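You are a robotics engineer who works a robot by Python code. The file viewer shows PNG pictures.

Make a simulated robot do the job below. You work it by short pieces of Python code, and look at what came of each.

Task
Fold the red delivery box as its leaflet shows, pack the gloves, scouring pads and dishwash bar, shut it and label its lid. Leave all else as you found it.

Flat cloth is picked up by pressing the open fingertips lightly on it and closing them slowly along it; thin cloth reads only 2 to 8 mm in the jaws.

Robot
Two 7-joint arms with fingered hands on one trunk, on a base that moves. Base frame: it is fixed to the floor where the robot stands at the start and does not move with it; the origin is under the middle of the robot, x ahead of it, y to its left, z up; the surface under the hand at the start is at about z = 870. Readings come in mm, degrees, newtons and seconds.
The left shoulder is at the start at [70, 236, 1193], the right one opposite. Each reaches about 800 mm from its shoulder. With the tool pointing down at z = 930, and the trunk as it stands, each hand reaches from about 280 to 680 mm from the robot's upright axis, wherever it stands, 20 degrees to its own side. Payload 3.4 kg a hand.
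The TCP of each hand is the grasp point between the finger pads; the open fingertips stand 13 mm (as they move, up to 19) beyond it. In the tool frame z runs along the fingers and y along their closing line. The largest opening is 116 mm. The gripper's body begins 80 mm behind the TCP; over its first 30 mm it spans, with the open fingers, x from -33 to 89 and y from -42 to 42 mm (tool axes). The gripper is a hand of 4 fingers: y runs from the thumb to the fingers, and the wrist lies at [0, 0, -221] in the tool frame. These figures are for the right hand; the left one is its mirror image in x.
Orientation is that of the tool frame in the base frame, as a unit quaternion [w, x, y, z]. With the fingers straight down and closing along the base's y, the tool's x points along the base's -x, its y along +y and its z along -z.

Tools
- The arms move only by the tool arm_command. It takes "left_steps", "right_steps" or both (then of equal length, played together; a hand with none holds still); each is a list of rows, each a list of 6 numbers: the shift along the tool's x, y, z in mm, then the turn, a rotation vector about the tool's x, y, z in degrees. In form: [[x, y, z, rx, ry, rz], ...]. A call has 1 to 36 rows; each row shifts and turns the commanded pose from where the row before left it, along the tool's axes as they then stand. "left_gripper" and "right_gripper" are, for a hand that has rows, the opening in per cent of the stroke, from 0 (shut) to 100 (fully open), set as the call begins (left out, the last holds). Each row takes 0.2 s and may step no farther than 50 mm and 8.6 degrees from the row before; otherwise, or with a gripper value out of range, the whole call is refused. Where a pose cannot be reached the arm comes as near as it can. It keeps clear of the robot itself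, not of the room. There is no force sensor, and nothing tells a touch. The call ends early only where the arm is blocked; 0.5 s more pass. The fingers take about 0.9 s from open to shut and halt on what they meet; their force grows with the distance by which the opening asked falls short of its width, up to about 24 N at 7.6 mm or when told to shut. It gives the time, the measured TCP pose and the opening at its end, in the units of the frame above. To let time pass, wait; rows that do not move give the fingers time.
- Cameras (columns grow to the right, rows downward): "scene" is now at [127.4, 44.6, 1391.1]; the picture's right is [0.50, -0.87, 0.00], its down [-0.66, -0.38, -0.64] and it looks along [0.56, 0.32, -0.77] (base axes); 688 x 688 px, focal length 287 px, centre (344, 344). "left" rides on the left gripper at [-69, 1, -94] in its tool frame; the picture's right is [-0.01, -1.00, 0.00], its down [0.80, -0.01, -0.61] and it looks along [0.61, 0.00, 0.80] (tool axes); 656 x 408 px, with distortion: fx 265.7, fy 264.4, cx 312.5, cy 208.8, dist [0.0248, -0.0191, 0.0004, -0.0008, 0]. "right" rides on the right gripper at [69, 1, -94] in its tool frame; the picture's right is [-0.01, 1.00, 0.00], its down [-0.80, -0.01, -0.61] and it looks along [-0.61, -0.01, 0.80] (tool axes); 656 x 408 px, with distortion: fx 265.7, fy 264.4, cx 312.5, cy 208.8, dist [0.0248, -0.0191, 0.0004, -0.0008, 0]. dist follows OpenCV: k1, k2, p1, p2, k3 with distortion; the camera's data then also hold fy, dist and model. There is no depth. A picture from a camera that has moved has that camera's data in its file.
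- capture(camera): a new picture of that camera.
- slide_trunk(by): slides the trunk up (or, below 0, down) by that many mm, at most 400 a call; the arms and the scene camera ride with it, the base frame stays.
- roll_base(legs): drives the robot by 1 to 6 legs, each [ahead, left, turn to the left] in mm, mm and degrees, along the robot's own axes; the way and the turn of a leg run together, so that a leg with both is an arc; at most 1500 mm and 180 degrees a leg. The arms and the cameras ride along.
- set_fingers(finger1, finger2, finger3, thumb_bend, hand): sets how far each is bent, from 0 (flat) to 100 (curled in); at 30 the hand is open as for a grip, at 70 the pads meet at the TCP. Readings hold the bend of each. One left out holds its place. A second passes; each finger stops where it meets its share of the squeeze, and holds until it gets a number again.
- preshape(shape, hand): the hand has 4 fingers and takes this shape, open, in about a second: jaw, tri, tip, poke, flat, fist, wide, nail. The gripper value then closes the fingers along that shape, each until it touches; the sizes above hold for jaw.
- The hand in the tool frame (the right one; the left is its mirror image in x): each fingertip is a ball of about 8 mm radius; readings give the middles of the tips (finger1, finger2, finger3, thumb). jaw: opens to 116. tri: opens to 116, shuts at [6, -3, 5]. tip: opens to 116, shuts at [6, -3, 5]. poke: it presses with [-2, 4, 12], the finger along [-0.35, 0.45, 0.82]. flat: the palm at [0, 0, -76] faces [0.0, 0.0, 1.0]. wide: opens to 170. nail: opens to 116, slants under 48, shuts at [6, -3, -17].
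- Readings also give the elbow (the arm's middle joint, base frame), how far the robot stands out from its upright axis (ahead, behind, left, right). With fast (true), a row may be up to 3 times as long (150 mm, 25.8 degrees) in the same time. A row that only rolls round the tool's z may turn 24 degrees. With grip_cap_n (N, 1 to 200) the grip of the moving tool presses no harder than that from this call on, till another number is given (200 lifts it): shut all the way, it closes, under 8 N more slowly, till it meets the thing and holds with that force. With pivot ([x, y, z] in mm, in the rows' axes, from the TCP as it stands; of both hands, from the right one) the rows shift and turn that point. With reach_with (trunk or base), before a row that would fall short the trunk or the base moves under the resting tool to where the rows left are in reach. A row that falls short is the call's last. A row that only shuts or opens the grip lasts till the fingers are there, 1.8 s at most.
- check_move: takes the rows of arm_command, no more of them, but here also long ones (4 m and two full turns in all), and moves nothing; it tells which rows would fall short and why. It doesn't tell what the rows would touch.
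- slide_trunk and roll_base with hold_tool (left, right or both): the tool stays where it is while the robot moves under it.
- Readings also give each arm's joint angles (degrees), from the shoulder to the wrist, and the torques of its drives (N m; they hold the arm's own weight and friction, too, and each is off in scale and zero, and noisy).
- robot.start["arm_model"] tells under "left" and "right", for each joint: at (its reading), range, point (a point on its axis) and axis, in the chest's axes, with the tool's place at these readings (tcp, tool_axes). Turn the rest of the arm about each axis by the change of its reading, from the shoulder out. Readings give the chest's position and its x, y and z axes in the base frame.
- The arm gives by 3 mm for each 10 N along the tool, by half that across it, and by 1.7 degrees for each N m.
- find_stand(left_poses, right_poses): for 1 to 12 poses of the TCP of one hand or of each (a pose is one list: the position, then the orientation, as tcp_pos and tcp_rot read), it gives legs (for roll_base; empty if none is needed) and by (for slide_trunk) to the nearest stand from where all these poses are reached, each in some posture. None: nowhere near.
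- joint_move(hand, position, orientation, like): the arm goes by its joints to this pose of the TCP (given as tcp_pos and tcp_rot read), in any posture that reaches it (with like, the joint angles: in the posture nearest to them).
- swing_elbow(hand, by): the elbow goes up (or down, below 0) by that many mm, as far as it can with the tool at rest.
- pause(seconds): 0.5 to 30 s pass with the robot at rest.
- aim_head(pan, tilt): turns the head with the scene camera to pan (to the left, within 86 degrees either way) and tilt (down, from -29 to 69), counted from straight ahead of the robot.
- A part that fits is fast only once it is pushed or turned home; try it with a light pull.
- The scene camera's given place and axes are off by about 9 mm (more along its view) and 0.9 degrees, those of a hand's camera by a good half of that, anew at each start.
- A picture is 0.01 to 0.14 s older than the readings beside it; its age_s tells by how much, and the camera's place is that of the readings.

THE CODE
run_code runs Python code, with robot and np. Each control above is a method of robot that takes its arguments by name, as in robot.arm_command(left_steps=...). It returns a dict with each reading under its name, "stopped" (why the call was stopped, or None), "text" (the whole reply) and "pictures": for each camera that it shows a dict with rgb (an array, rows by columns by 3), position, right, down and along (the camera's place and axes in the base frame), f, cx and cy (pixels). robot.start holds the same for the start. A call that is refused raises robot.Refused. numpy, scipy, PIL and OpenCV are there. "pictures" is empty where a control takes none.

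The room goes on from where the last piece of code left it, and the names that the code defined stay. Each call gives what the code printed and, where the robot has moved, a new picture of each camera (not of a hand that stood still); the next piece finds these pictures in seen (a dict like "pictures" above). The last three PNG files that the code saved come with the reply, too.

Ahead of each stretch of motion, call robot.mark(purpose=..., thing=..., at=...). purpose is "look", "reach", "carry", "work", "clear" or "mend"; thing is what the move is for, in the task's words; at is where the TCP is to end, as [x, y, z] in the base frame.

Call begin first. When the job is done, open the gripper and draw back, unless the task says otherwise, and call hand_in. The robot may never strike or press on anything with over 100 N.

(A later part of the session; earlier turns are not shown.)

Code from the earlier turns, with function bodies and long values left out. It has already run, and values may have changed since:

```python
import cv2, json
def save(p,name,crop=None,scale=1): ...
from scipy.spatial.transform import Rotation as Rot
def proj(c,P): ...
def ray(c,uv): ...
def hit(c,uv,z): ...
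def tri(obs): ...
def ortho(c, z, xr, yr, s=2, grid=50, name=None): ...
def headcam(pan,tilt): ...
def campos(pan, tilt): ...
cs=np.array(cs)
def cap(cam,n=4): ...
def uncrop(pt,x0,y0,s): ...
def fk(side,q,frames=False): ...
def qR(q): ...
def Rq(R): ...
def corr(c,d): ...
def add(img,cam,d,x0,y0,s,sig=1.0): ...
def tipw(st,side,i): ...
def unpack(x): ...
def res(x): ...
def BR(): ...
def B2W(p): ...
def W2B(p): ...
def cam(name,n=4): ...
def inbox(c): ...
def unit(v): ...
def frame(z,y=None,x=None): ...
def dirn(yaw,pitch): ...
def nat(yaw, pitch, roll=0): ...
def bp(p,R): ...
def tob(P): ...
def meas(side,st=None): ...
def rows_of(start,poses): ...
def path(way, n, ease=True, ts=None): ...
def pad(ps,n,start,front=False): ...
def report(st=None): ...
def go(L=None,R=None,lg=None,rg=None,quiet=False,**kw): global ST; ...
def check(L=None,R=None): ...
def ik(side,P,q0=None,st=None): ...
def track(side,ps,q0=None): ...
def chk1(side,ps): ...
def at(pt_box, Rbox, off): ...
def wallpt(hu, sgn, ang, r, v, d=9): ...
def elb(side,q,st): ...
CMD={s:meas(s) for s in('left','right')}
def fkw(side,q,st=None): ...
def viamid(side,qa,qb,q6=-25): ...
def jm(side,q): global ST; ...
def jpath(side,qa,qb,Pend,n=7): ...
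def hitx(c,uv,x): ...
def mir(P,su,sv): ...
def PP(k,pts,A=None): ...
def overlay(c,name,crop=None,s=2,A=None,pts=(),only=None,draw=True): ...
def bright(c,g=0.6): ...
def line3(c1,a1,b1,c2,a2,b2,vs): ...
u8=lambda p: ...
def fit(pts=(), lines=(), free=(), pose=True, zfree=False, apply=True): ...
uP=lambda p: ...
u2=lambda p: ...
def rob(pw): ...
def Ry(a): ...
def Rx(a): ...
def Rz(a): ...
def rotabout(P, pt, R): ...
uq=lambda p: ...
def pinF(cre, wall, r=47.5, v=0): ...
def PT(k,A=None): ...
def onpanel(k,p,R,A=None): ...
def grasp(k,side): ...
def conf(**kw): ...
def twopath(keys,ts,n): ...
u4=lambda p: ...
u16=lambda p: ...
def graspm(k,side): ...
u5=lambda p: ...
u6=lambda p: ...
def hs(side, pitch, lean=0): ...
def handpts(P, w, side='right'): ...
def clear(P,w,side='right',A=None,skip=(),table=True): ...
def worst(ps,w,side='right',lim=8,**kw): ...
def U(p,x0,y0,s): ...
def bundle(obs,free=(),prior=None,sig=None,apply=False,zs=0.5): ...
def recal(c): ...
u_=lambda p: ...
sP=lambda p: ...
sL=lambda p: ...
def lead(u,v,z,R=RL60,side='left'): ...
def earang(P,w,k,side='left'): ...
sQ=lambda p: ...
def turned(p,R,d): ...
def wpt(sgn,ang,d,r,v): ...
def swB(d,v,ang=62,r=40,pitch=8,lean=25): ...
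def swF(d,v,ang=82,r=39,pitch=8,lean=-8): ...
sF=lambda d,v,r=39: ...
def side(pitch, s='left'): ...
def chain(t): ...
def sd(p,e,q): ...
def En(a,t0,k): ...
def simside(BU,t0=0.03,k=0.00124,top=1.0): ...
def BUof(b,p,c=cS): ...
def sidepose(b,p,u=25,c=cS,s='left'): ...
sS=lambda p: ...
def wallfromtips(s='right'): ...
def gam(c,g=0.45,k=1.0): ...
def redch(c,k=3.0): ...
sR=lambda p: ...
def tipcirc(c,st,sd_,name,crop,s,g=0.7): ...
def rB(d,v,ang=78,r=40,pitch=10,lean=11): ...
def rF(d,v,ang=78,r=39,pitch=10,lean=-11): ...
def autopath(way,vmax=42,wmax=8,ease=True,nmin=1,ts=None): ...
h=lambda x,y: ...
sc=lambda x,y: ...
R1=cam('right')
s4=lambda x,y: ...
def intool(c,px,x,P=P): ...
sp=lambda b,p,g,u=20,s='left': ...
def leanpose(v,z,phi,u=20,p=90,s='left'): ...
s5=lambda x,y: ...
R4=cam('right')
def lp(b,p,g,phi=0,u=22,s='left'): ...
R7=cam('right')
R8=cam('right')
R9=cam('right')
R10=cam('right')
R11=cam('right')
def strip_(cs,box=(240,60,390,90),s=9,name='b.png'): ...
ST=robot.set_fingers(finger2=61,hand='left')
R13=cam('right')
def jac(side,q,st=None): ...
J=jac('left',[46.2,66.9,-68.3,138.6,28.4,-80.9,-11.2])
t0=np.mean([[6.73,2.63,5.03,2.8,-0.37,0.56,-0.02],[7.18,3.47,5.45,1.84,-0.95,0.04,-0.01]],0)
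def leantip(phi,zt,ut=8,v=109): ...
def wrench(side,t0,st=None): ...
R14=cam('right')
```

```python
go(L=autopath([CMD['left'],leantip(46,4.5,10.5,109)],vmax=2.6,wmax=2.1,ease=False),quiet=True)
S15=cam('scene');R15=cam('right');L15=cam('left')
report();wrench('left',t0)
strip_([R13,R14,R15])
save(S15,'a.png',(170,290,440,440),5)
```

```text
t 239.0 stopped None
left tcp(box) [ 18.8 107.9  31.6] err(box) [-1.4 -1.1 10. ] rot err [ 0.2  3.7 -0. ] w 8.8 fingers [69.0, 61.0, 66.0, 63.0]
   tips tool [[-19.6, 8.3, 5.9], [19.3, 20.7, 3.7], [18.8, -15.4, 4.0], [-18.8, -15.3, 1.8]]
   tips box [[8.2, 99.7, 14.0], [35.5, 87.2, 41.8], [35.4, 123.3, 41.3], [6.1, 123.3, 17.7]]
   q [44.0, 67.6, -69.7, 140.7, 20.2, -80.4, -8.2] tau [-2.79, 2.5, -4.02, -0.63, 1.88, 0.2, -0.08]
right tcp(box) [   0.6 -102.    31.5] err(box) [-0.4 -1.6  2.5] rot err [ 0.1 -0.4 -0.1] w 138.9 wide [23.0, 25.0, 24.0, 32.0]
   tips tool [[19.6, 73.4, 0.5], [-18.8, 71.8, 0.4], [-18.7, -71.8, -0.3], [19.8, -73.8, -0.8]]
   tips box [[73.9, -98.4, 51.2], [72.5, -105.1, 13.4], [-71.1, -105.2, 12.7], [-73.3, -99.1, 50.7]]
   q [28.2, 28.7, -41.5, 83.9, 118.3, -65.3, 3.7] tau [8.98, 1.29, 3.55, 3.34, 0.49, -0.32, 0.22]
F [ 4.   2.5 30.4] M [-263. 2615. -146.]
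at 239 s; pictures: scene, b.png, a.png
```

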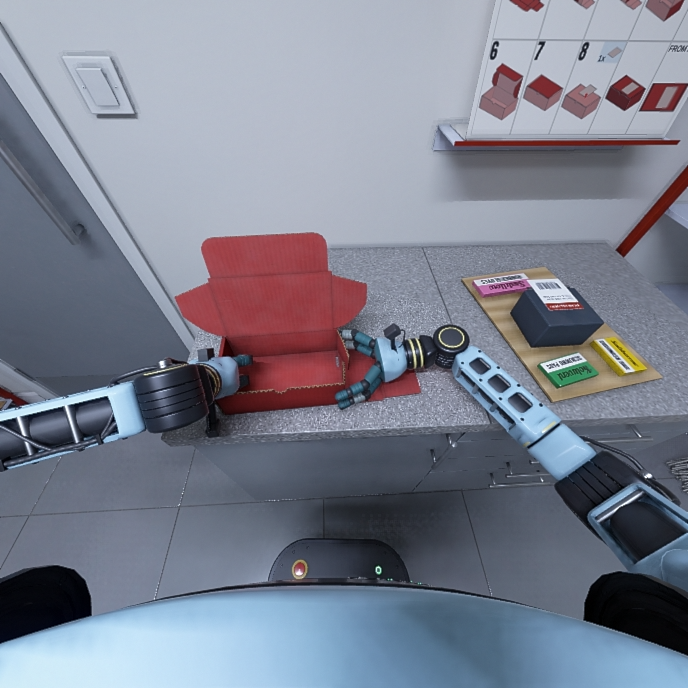

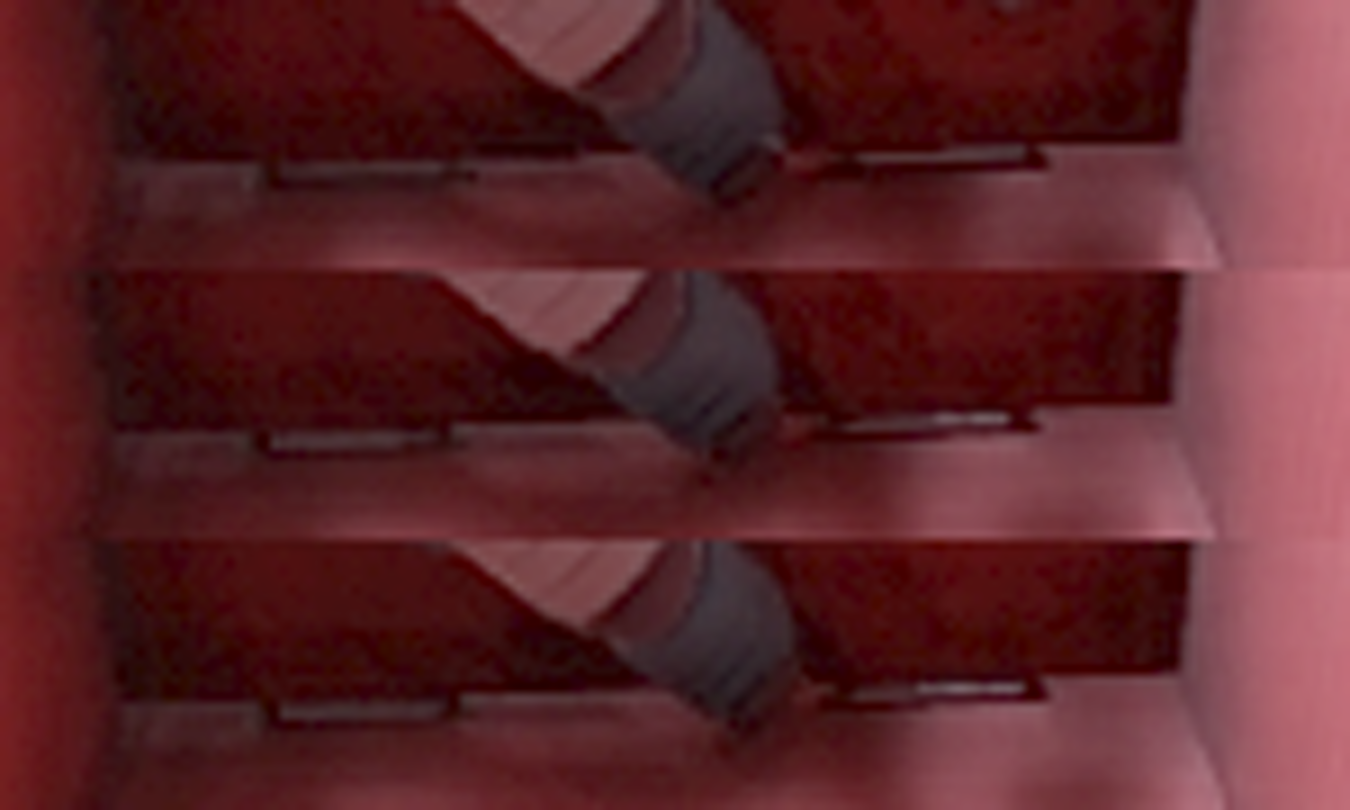

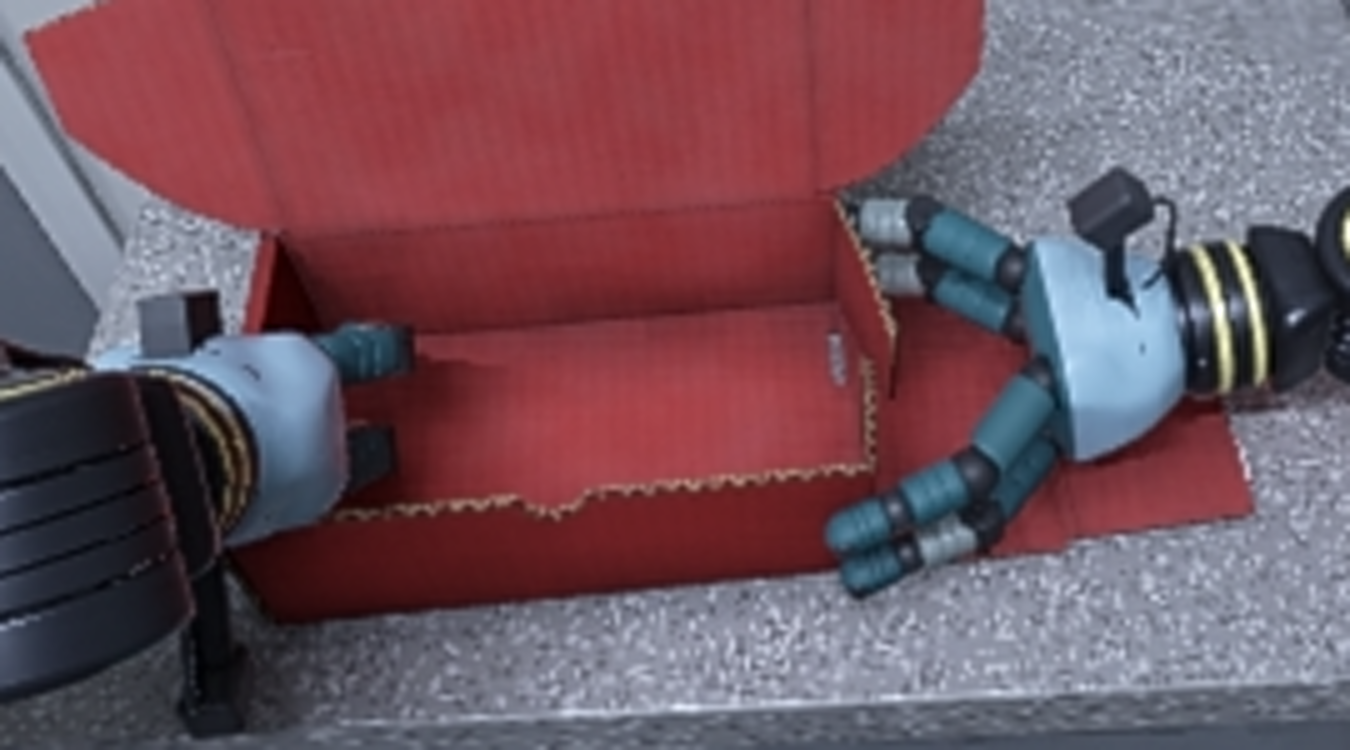

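```python
from scipy.ndimage import map_coordinates
def prof(c,u0,u1,v=104.6,dz=np.arange(-4,9,0.25)):
    # picture sampled on the vertical plane v, as height above the floor
    out=[]
    for z in dz:
        P=np.array([[u,v,z] for u in np.linspace(u0,u1,14)]);q=proj(c,B2W(P))
        out.append([map_coordinates(np.asarray(c['rgb'],float)[:,:,k],[q[:,1],q[:,0]],order=3).mean() for k in(0,1)])
    return dz,np.array(out)
import matplotlib;matplotlib.use('Agg');import matplotlib.pyplot as plt
cs=dict(R4=R4,R7=R7,R8=R8,R9=R9,R10=R10,R11=R11,R13=R13,R15=R15)
fig,ax=plt.subplots(4,2,figsize=(13,12))
for a,(k,c) in zip(ax.T.ravel(),cs.items()):
    for (u0,u1),ls in(((30,42),'-'),((50,56),':'),((-40,-28),'--')):
        z,p=prof(c,u0,u1);a.plot(z,p[:,0],'r'+ls);a.plot(z,p[:,1],'g'+ls)
    a.set_title(k);a.grid()
plt.tight_layout();plt.savefig('a.png',dpi=90)
```

```text
Traceback (most recent call last):
  File "code143", line 9, in <module>
    import matplotlib;matplotlib.use('Agg');import matplotlib.pyplot as plt
    ^^^^^^^^^^^^^^^^^
ModuleNotFoundError: No module named 'matplotlib'
at 239 s; pictures: none, as the robot has not moved
```

```python
cs=dict(R1=R1,R4=R4,R7=R7,R8=R8,R9=R9,R10=R10,R11=R11,R13=R13,R15=R15)
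rows=[]
for k,c in cs.items():
    U,Z=np.meshgrid(np.arange(-66,66,0.125),np.arange(9,-5,-0.125))
    q=proj(c,B2W(np.stack([U.ravel(),np.full(U.size,104.6),Z.ravel()],1)))
    im=cv2.remap(np.asarray(c['rgb'],np.float32),q[:,0].reshape(U.shape).astype(np.float32),q[:,1].reshape(U.shape).astype(np.float32),cv2.INTER_CUBIC)
    im=np.clip(255*(np.clip(im,0,255)/130)**0.6,0,255).astype(np.uint8)
    cv2.putText(im,k,(2,14),0,0.5,(255,255,0),1)
    for z in range(-4,9,2): cv2.line(im,(520,int((9-z)*8)),(526+6*(z==0),int((9-z)*8)),(255,255,0),1)
    rows.append(im)
save(np.vstack(rows),'a.png',None,1.2)
for k,c in cs.items():
    z,p=prof(c,30,42,dz=np.arange(-2,6,0.5));print(k,p[:,1].round().astype(int),p[:,0].round().astype(int))
```

```text
R1 [29 20 10  3  3 12 20 18 10  5  4  5  7  8  7  7] [68 56 41 30 28 37 46 44 37 32 31 32 35 36 36 35]
R4 [4 4 3 2 1 0 0 2 3 2 0 0 1 2 1 1] [25 23 21 18 14 11 12 14 15 14 13 13 14 14 14 13]
R7 [ 4  4  3  3  3  4  4  3  1  0 -1  1  5  9  9  6] [28 26 25 23 23 22 20 18 14 10  9 12 19 25 27 25]
R8 [ 3  3  3  3  3  3  2  1 -1 -2  3 13 17  9  1 -1] [22 21 20 19 18 17 15 12  9  9 16 29 34 27 19 19]
R9 [ 2  1  2  2  0  0  6 16 21 18  8  0  0  2  3  2] [23 22 23 23 22 22 29 39 45 42 33 26 26 28 28 28]
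R10 [ 3  3  3  2  2  3  9 17 16  7  0 -1  1  2  2  2] [25 25 25 24 23 25 31 39 38 30 23 23 26 27 28 29]
R11 [ 4  4  4  4  2  2  3  7 11 11  6  1  0  1  2  1] [25 25 24 23 21 19 21 26 30 31 26 22 21 23 24 23]
R13 [ 8  7  7  8  8  8  9 10  6  0  1 10 15 11  4  1] [34 33 33 33 33 32 32 30 24 16 16 25 31 27 21 17]
R15 [22 22 22 22 22 22 23 24 26 24 18  7  3 16 28 20] [63 62 61 61 61 60 60 61 60 57 47 32 24 34 44 35]
at 239 s; pictures: a.png
```

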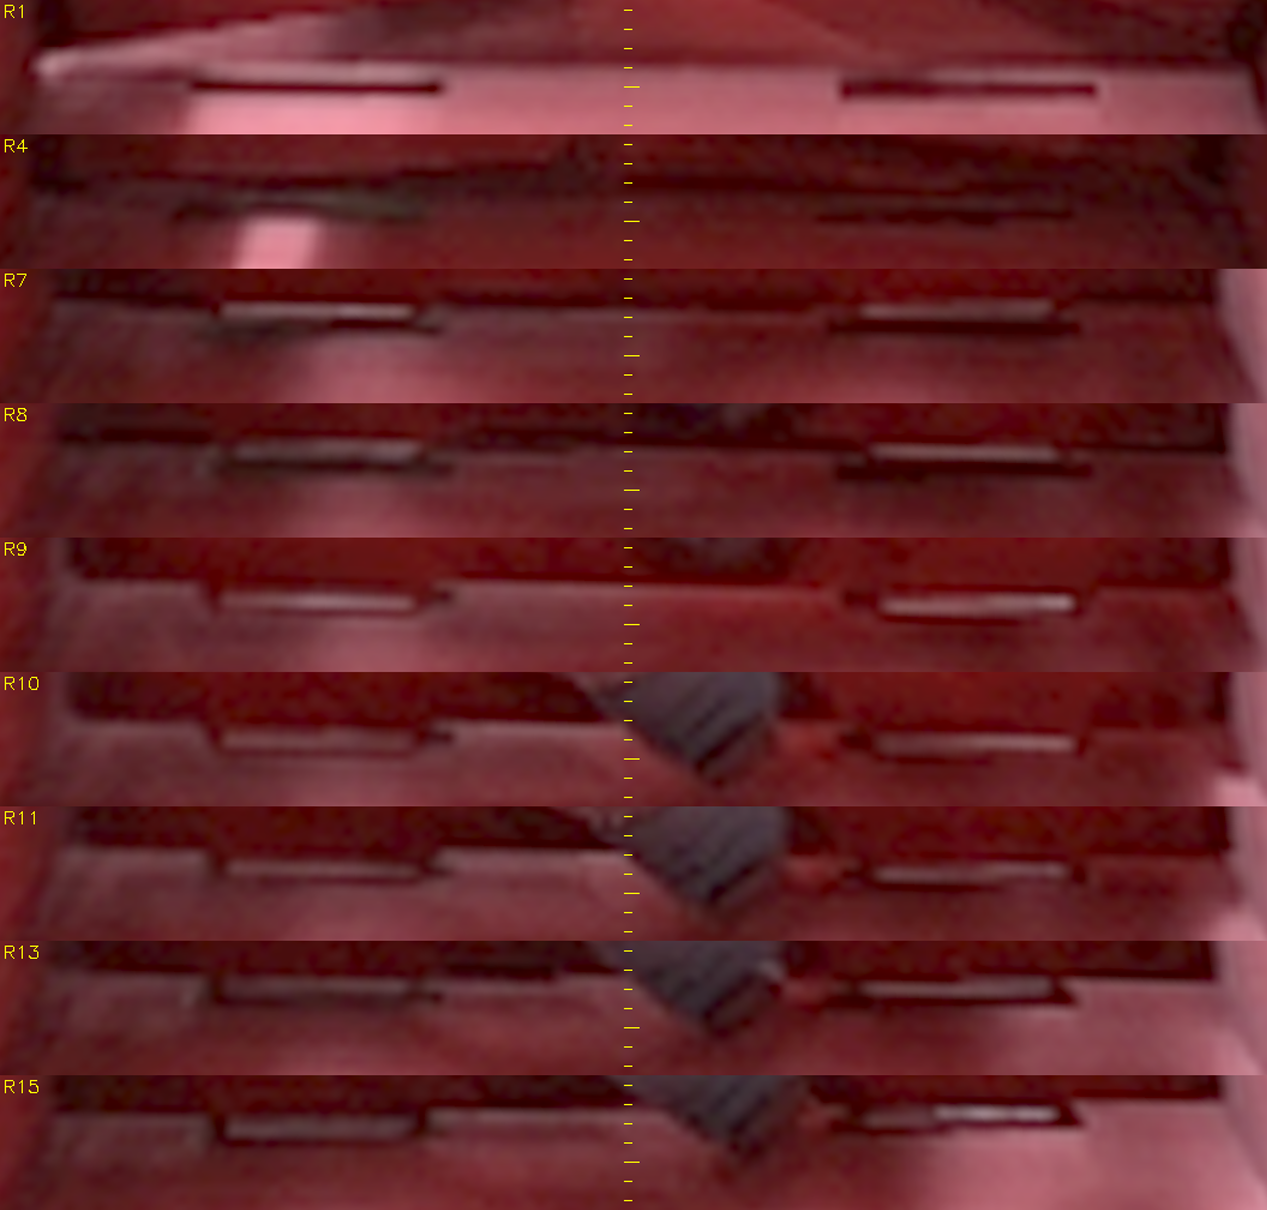

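```python
ST=robot.set_fingers(finger1=75,hand='left')
R16=cam('right');report();wrench('left',t0)
def rect(cs,v=104.6,name='a.png'):
    rows=[]
    for k,c in cs.items():
        U,Z=np.meshgrid(np.arange(-66,66,0.125),np.arange(12,-5,-0.125))
        q=proj(c,B2W(np.stack([U.ravel(),np.full(U.size,v),Z.ravel()],1)))
        im=cv2.remap(np.asarray(c['rgb'],np.float32),q[:,0].reshape(U.shape).astype(np.float32),q[:,1].reshape(U.shape).astype(np.float32),cv2.INTER_CUBIC)
        im=np.clip(255*(np.clip(im,0,255)/130)**0.6,0,255).astype(np.uint8);cv2.putText(im,k,(2,14),0,0.5,(255,255,0),1);rows.append(im)
    save(np.vstack(rows),name,None,1.2)
rect(dict(R8=R8,R15=R15,R16=R16))
```

```text
t 240.5 stopped None
left tcp(box) [ 18.8 107.9  31.7] err(box) [-1.4 -1.1 10.1] rot err [ 0.2  3.7 -0. ] w 7.8 fingers [70.0, 61.0, 66.0, 63.0]
   tips tool [[-19.2, 8.0, 4.5], [19.3, 20.7, 3.7], [18.8, -15.4, 4.0], [-18.8, -15.3, 1.8]]
   tips box [[7.6, 100.0, 15.4], [35.5, 87.2, 41.9], [35.4, 123.3, 41.4], [6.1, 123.3, 17.8]]
   q [44.0, 67.5, -69.7, 140.7, 20.0, -80.5, -8.2] tau [-3.12, 2.58, -4.04, -0.51, 2.08, 0.17, -0.05]
right tcp(box) [   0.5 -101.9   31.5] err(box) [-0.5 -1.6  2.5] rot err [ 0.1 -0.2 -0.1] w 141.3 wide [22.0, 24.0, 23.0, 33.0]
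   tips tool [[18.7, 74.2, -1.2], [-19.3, 72.0, 0.4], [-18.7, -71.8, -0.3], [19.4, -74.9, -1.5]]
   tips box [[74.6, -100.2, 50.4], [72.6, -105.1, 12.7], [-71.2, -105.1, 12.8], [-74.5, -99.7, 50.6]]
   q [28.2, 28.7, -41.6, 84.0, 118.3, -65.2, 3.8] tau [8.84, 1.99, 4.22, 4.19, 0.58, 0.05, 0.28]
F [ 4.6  1.8 29.9] M [-134. 2459.  -69.]
at 240 s; pictures: scene, a.png
```

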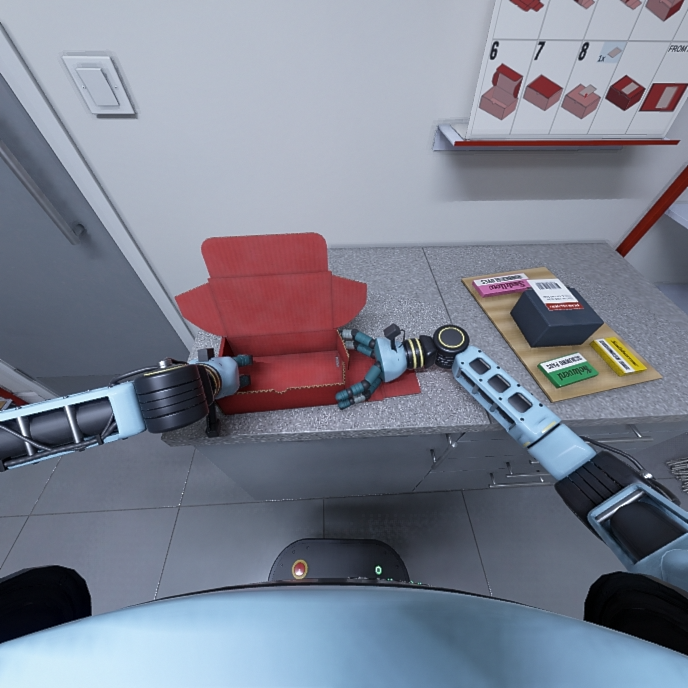

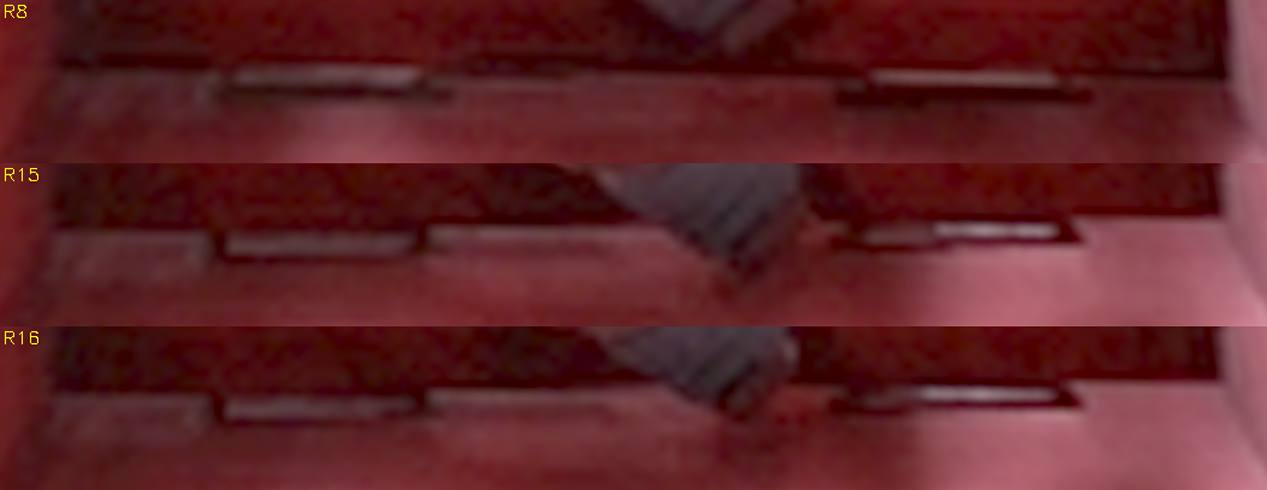

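```python
ST=robot.set_fingers(finger1=64,hand='left')
R17=cam('right');report();wrench('left',t0)
rect(dict(R8=R8,R16=R16,R17=R17))
```

```text
t 241.9 stopped None
left tcp(box) [ 18.6 108.1  31.7] err(box) [-1.5 -0.9 10.1] rot err [0.3 3.6 0.1] w 16.9 fingers [64.0, 61.0, 66.0, 63.0]
   tips tool [[-18.7, 17.4, 4.8], [19.3, 20.7, 3.7], [18.8, -15.4, 4.0], [-18.8, -15.3, 1.8]]
   tips box [[8.1, 90.8, 15.5], [35.4, 87.4, 41.9], [35.2, 123.5, 41.5], [5.9, 123.5, 17.8]]
   q [44.0, 67.5, -69.7, 140.7, 20.0, -80.6, -8.2] tau [-3.28, 2.72, -4.03, -0.37, 2.13, 0.39, -0.03]
right tcp(box) [   0.6 -102.3   31.5] err(box) [-0.4 -2.   2.5] rot err [ 0.2 -0.2 -0.2] w 138.7 wide [23.0, 25.0, 24.0, 32.0]
   tips tool [[19.1, 72.8, -0.1], [-18.8, 70.9, 1.3], [-18.7, -71.8, -0.3], [19.3, -75.1, -0.6]]
   tips box [[73.3, -99.7, 50.6], [71.5, -104.7, 13.0], [-71.2, -105.3, 12.9], [-74.6, -99.1, 50.4]]
   q [28.2, 28.7, -41.5, 83.9, 118.4, -65.3, 3.8] tau [9.76, 0.63, 3.85, 3.82, 0.71, -0.08, 0.17]
F [ 5.1  0.1 30.1] M [ 320. 2536.  328.]
at 242 s; pictures: scene, left, a.png
```

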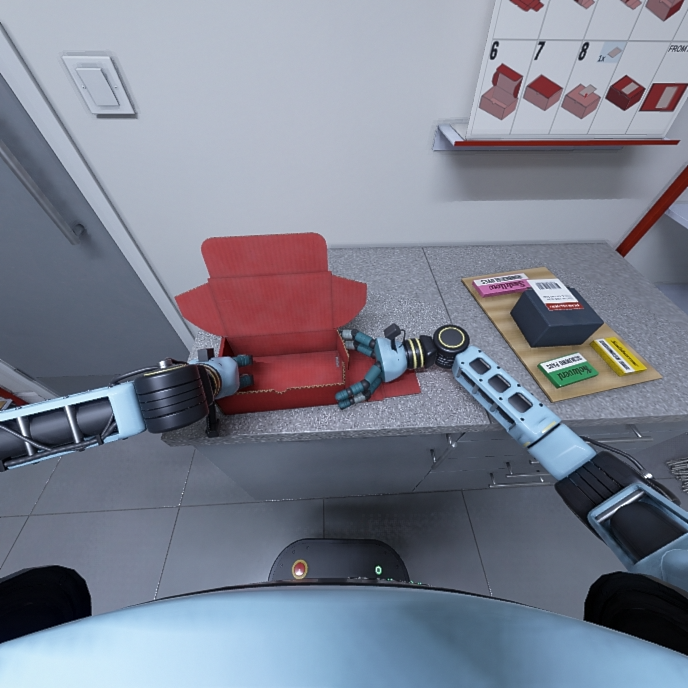

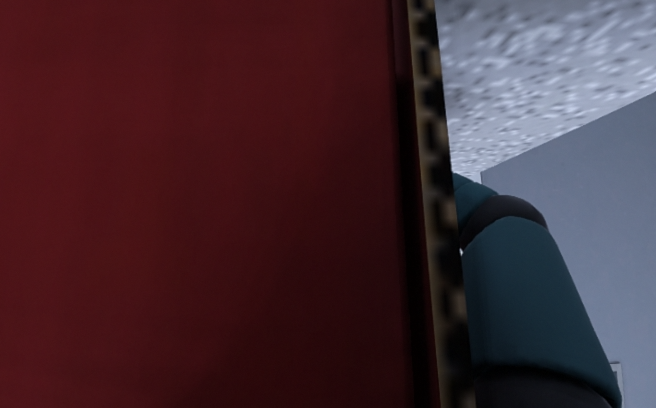

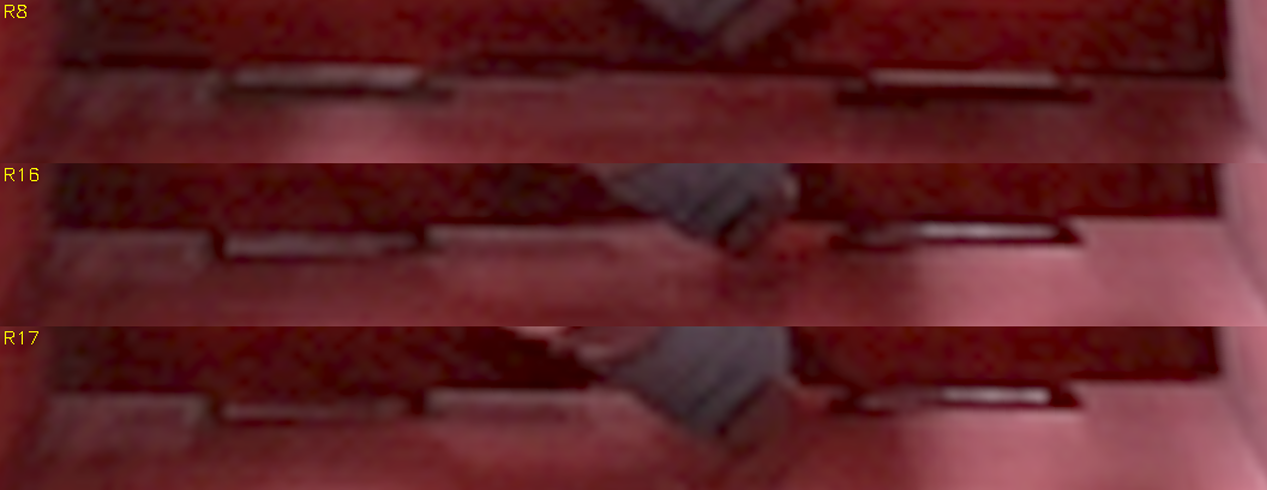

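```python
go(L=autopath([CMD['left'],leanpose(108,45,41,19)],vmax=7,wmax=2,ease=False),quiet=True)
S18=cam('scene');R18=cam('right');L18=cam('left')
report();wrench('left',t0)
rect(dict(R8=R8,R10=R10,R17=R17,R18=R18))
save(gam(L18,0.6,1.3),'c.png',None,2)
```

```text
t 243.4 stopped None
left tcp(box) [ 19.6 110.1  44.6] err(box) [ 0.6  2.1 -0.4] rot err [0.2 0.3 0. ] w 16.0 fingers [65.0, 61.0, 67.0, 63.0]
   tips tool [[-19.0, 17.0, 2.9], [19.3, 20.7, 3.7], [18.7, -14.2, 2.8], [-18.7, -13.8, 2.0]]
   tips box [[7.1, 93.1, 30.0], [36.7, 89.3, 54.3], [35.6, 124.2, 54.7], [6.7, 123.9, 30.9]]
   q [46.0, 68.2, -67.4, 141.9, 25.6, -82.3, -9.8] tau [6.59, 2.1, 4.85, 2.68, -0.45, 0.46, -0.05]
right tcp(box) [  1.1 -99.6  29.4] err(box) [0.1 0.7 0.4] rot err [0.2 0.2 0.1] w 140.0 wide [21.0, 24.0, 24.0, 33.0]
   tips tool [[19.6, 73.2, -0.5], [-18.8, 71.9, 1.1], [-18.7, -71.8, -0.3], [19.7, -75.0, -2.3]]
   tips box [[74.3, -96.9, 48.6], [72.9, -101.9, 10.5], [-70.8, -103.0, 11.2], [-73.9, -98.4, 49.4]]
   q [28.1, 28.8, -41.5, 84.2, 118.4, -65.3, 4.1] tau [10.44, 1.78, 4.38, 4.52, 0.76, 0.02, 0.07]
F [-0.   3.4  0.9] M [-448.  -66. -342.]
at 244 s; pictures: scene, left, a.png, c.png
```

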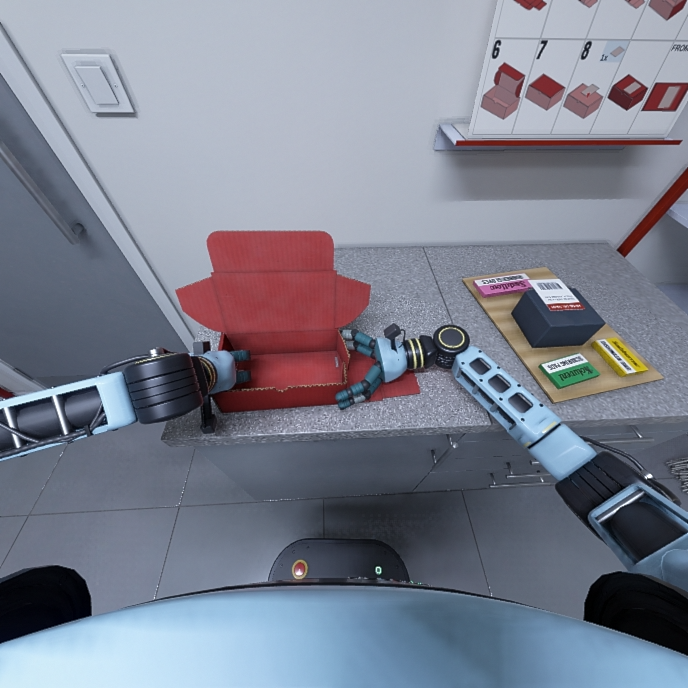

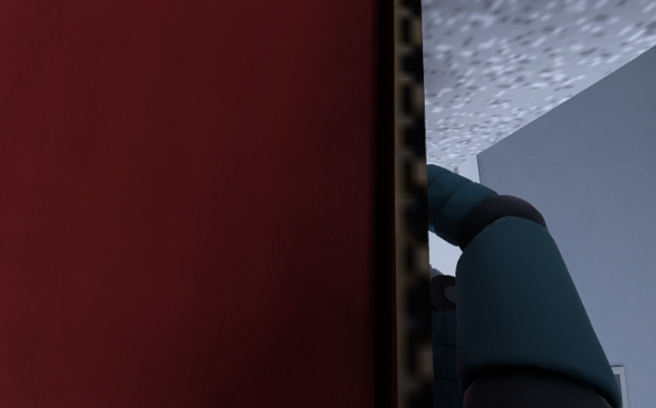

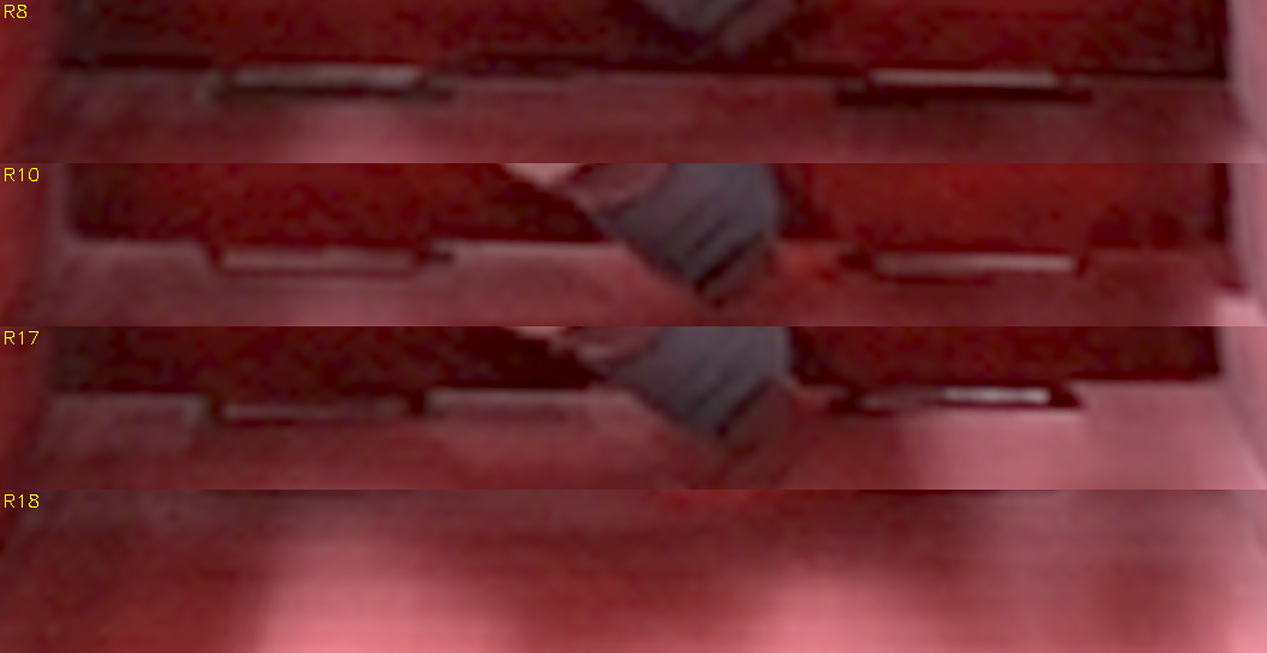

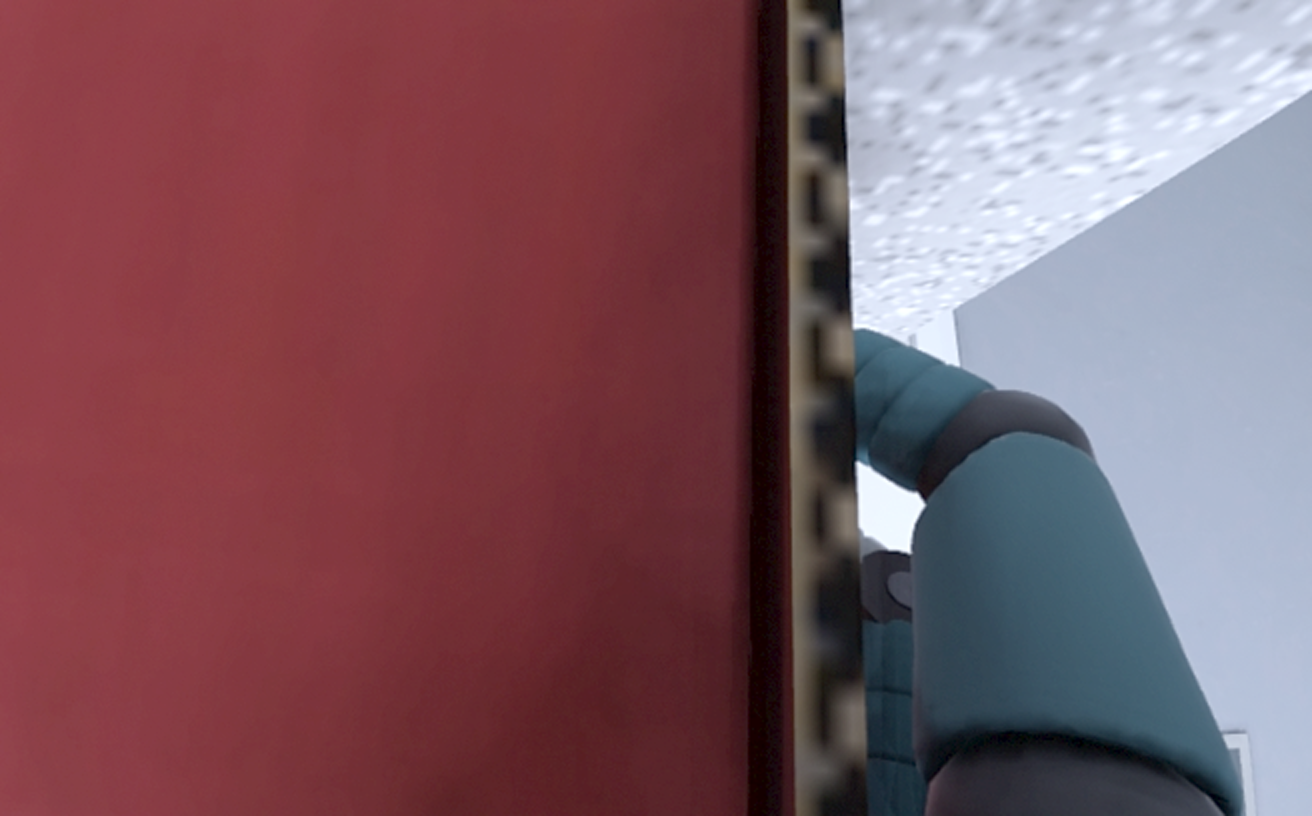

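```python
save(gam(R18,0.6,1.3),'b.png',(230,10,400,100),8)
save(R18,'a.png',None,2)
```

```text
at 244 s; pictures: b.png, a.png
```

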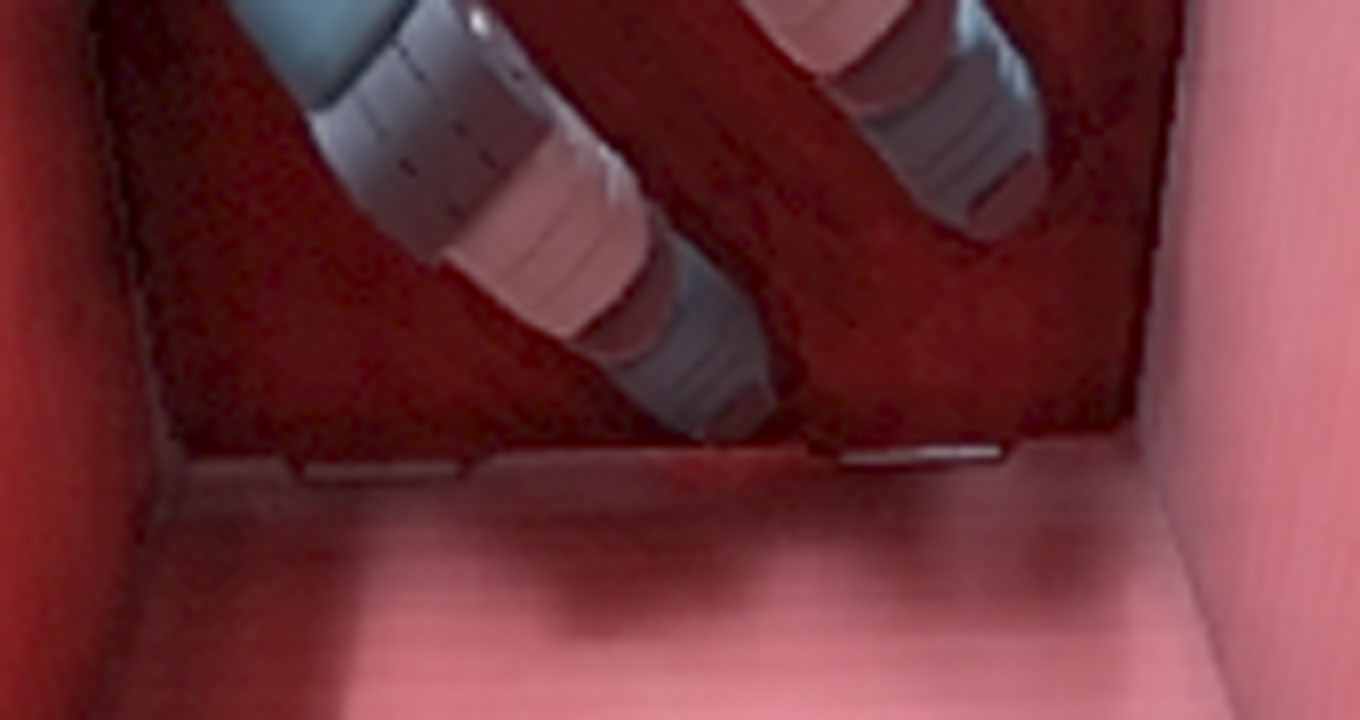

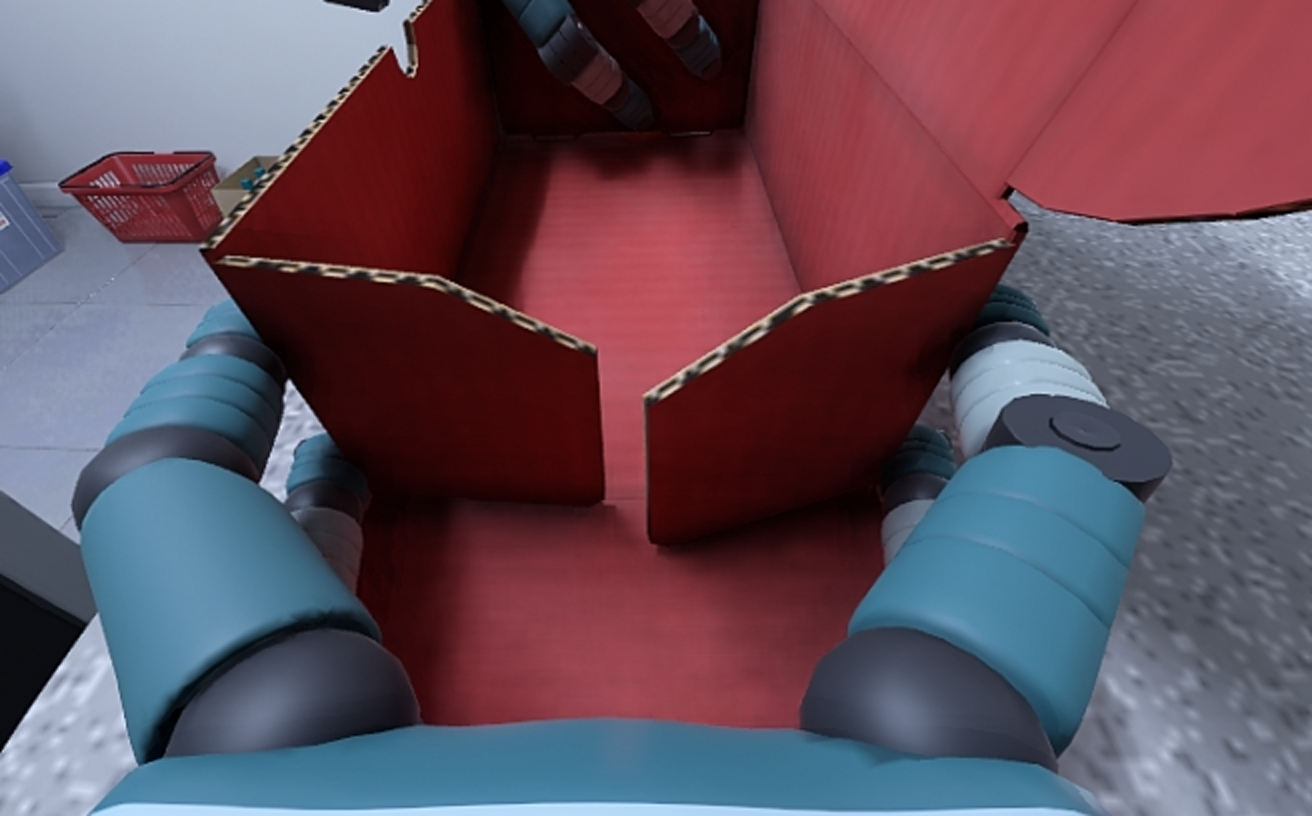

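```python
go(L=autopath([CMD['left'],leanpose(108.5,44,44,28.5)],vmax=5,wmax=2,ease=False),quiet=True)
R19=cam('right');L19=cam('left');report();wrench('left',t0)
ST=robot.set_fingers(finger1=71,hand='left')
R20=cam('right');L20=cam('left');report()
save(np.vstack([gam(c,0.6,1.3)['rgb'][30:95,230:400] if isinstance(gam(c,0.6,1.3),dict) else gam(c,0.6,1.3)[30:95,230:400] for c in(R19,R20)]),'b.png',None,8)
save(gam(L20,0.6,1.3),'c.png',None,2)
```

```text
t 244.8 stopped None
left tcp(box) [ 29.2 109.9  42.9] err(box) [ 0.7  1.4 -1.1] rot err [-0.   0.1 -0.2] w 13.4 fingers [66.0, 61.0, 67.0, 63.0]
   tips tool [[-19.1, 14.6, 2.8], [19.3, 20.7, 3.7], [18.4, -13.0, 3.5], [-18.7, -13.8, 2.0]]
   tips box [[17.3, 95.4, 27.6], [45.6, 89.2, 53.6], [44.9, 122.9, 53.1], [17.1, 123.8, 28.5]]
   q [44.9, 68.1, -68.3, 140.9, 20.8, -80.2, -8.9] tau [6.23, 2.44, 5.16, 2.31, -0.85, 0.37, -0.03]
right tcp(box) [   3.1 -100.    29.8] err(box) [2.1 0.3 0.8] rot err [ 0.1  0.2 -0.4] w 140.3 wide [22.0, 23.0, 25.0, 33.0]
   tips tool [[19.6, 73.2, -0.5], [-19.8, 72.4, 0.1], [-18.7, -70.8, 0.8], [19.7, -72.1, -0.5]]
   tips box [[76.4, -97.9, 49.0], [75.4, -104.1, 10.0], [-67.8, -101.7, 11.5], [-68.9, -96.3, 49.5]]
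   q [27.9, 29.0, -41.5, 84.6, 118.3, -64.7, 4.3] tau [8.8, 0.66, 3.62, 4.7, 0.72, -0.82, -0.08]
F [-0.   2.5  2.3] M [-370.  537. -338.]
t 246.2 stopped None
left tcp(box) [ 29.  109.6  43.2] err(box) [ 0.5  1.1 -0.8] rot err [ 0.   0.1 -0. ] w 8.1 fingers [69.0, 61.0, 67.0, 63.0]
   tips tool [[-18.4, 9.2, 6.3], [19.3, 20.7, 3.7], [18.4, -13.0, 3.5], [-18.7, -13.8, 2.0]]
   tips box [[20.1, 100.4, 25.9], [45.5, 88.9, 53.9], [44.7, 122.6, 53.4], [16.9, 123.4, 28.8]]
   q [44.9, 67.9, -68.3, 140.9, 20.6, -80.5, -8.9] tau [6.67, 2.84, 5.11, 2.76, -0.69, 0.58, -0.02]
right tcp(box) [  3.  -99.9  29.7] err(box) [2.  0.4 0.7] rot err [ 0.2  0.2 -0.5] w 139.3 wide [21.0, 23.0, 25.0, 33.0]
   tips tool [[19.6, 73.2, -0.5], [-19.0, 72.5, 0.0], [-18.7, -70.8, 0.8], [18.5, -72.9, -1.5]]
   tips box [[76.3, -97.9, 48.8], [75.4, -104.0, 10.7], [-67.9, -101.5, 11.4], [-69.8, -97.4, 48.5]]
   q [27.9, 28.9, -41.5, 84.5, 118.3, -64.8, 4.3] tau [9.19, 1.04, 3.49, 5.0, 0.63, -0.65, -0.02]
at 246 s; pictures: scene, left, b.png, c.png
```

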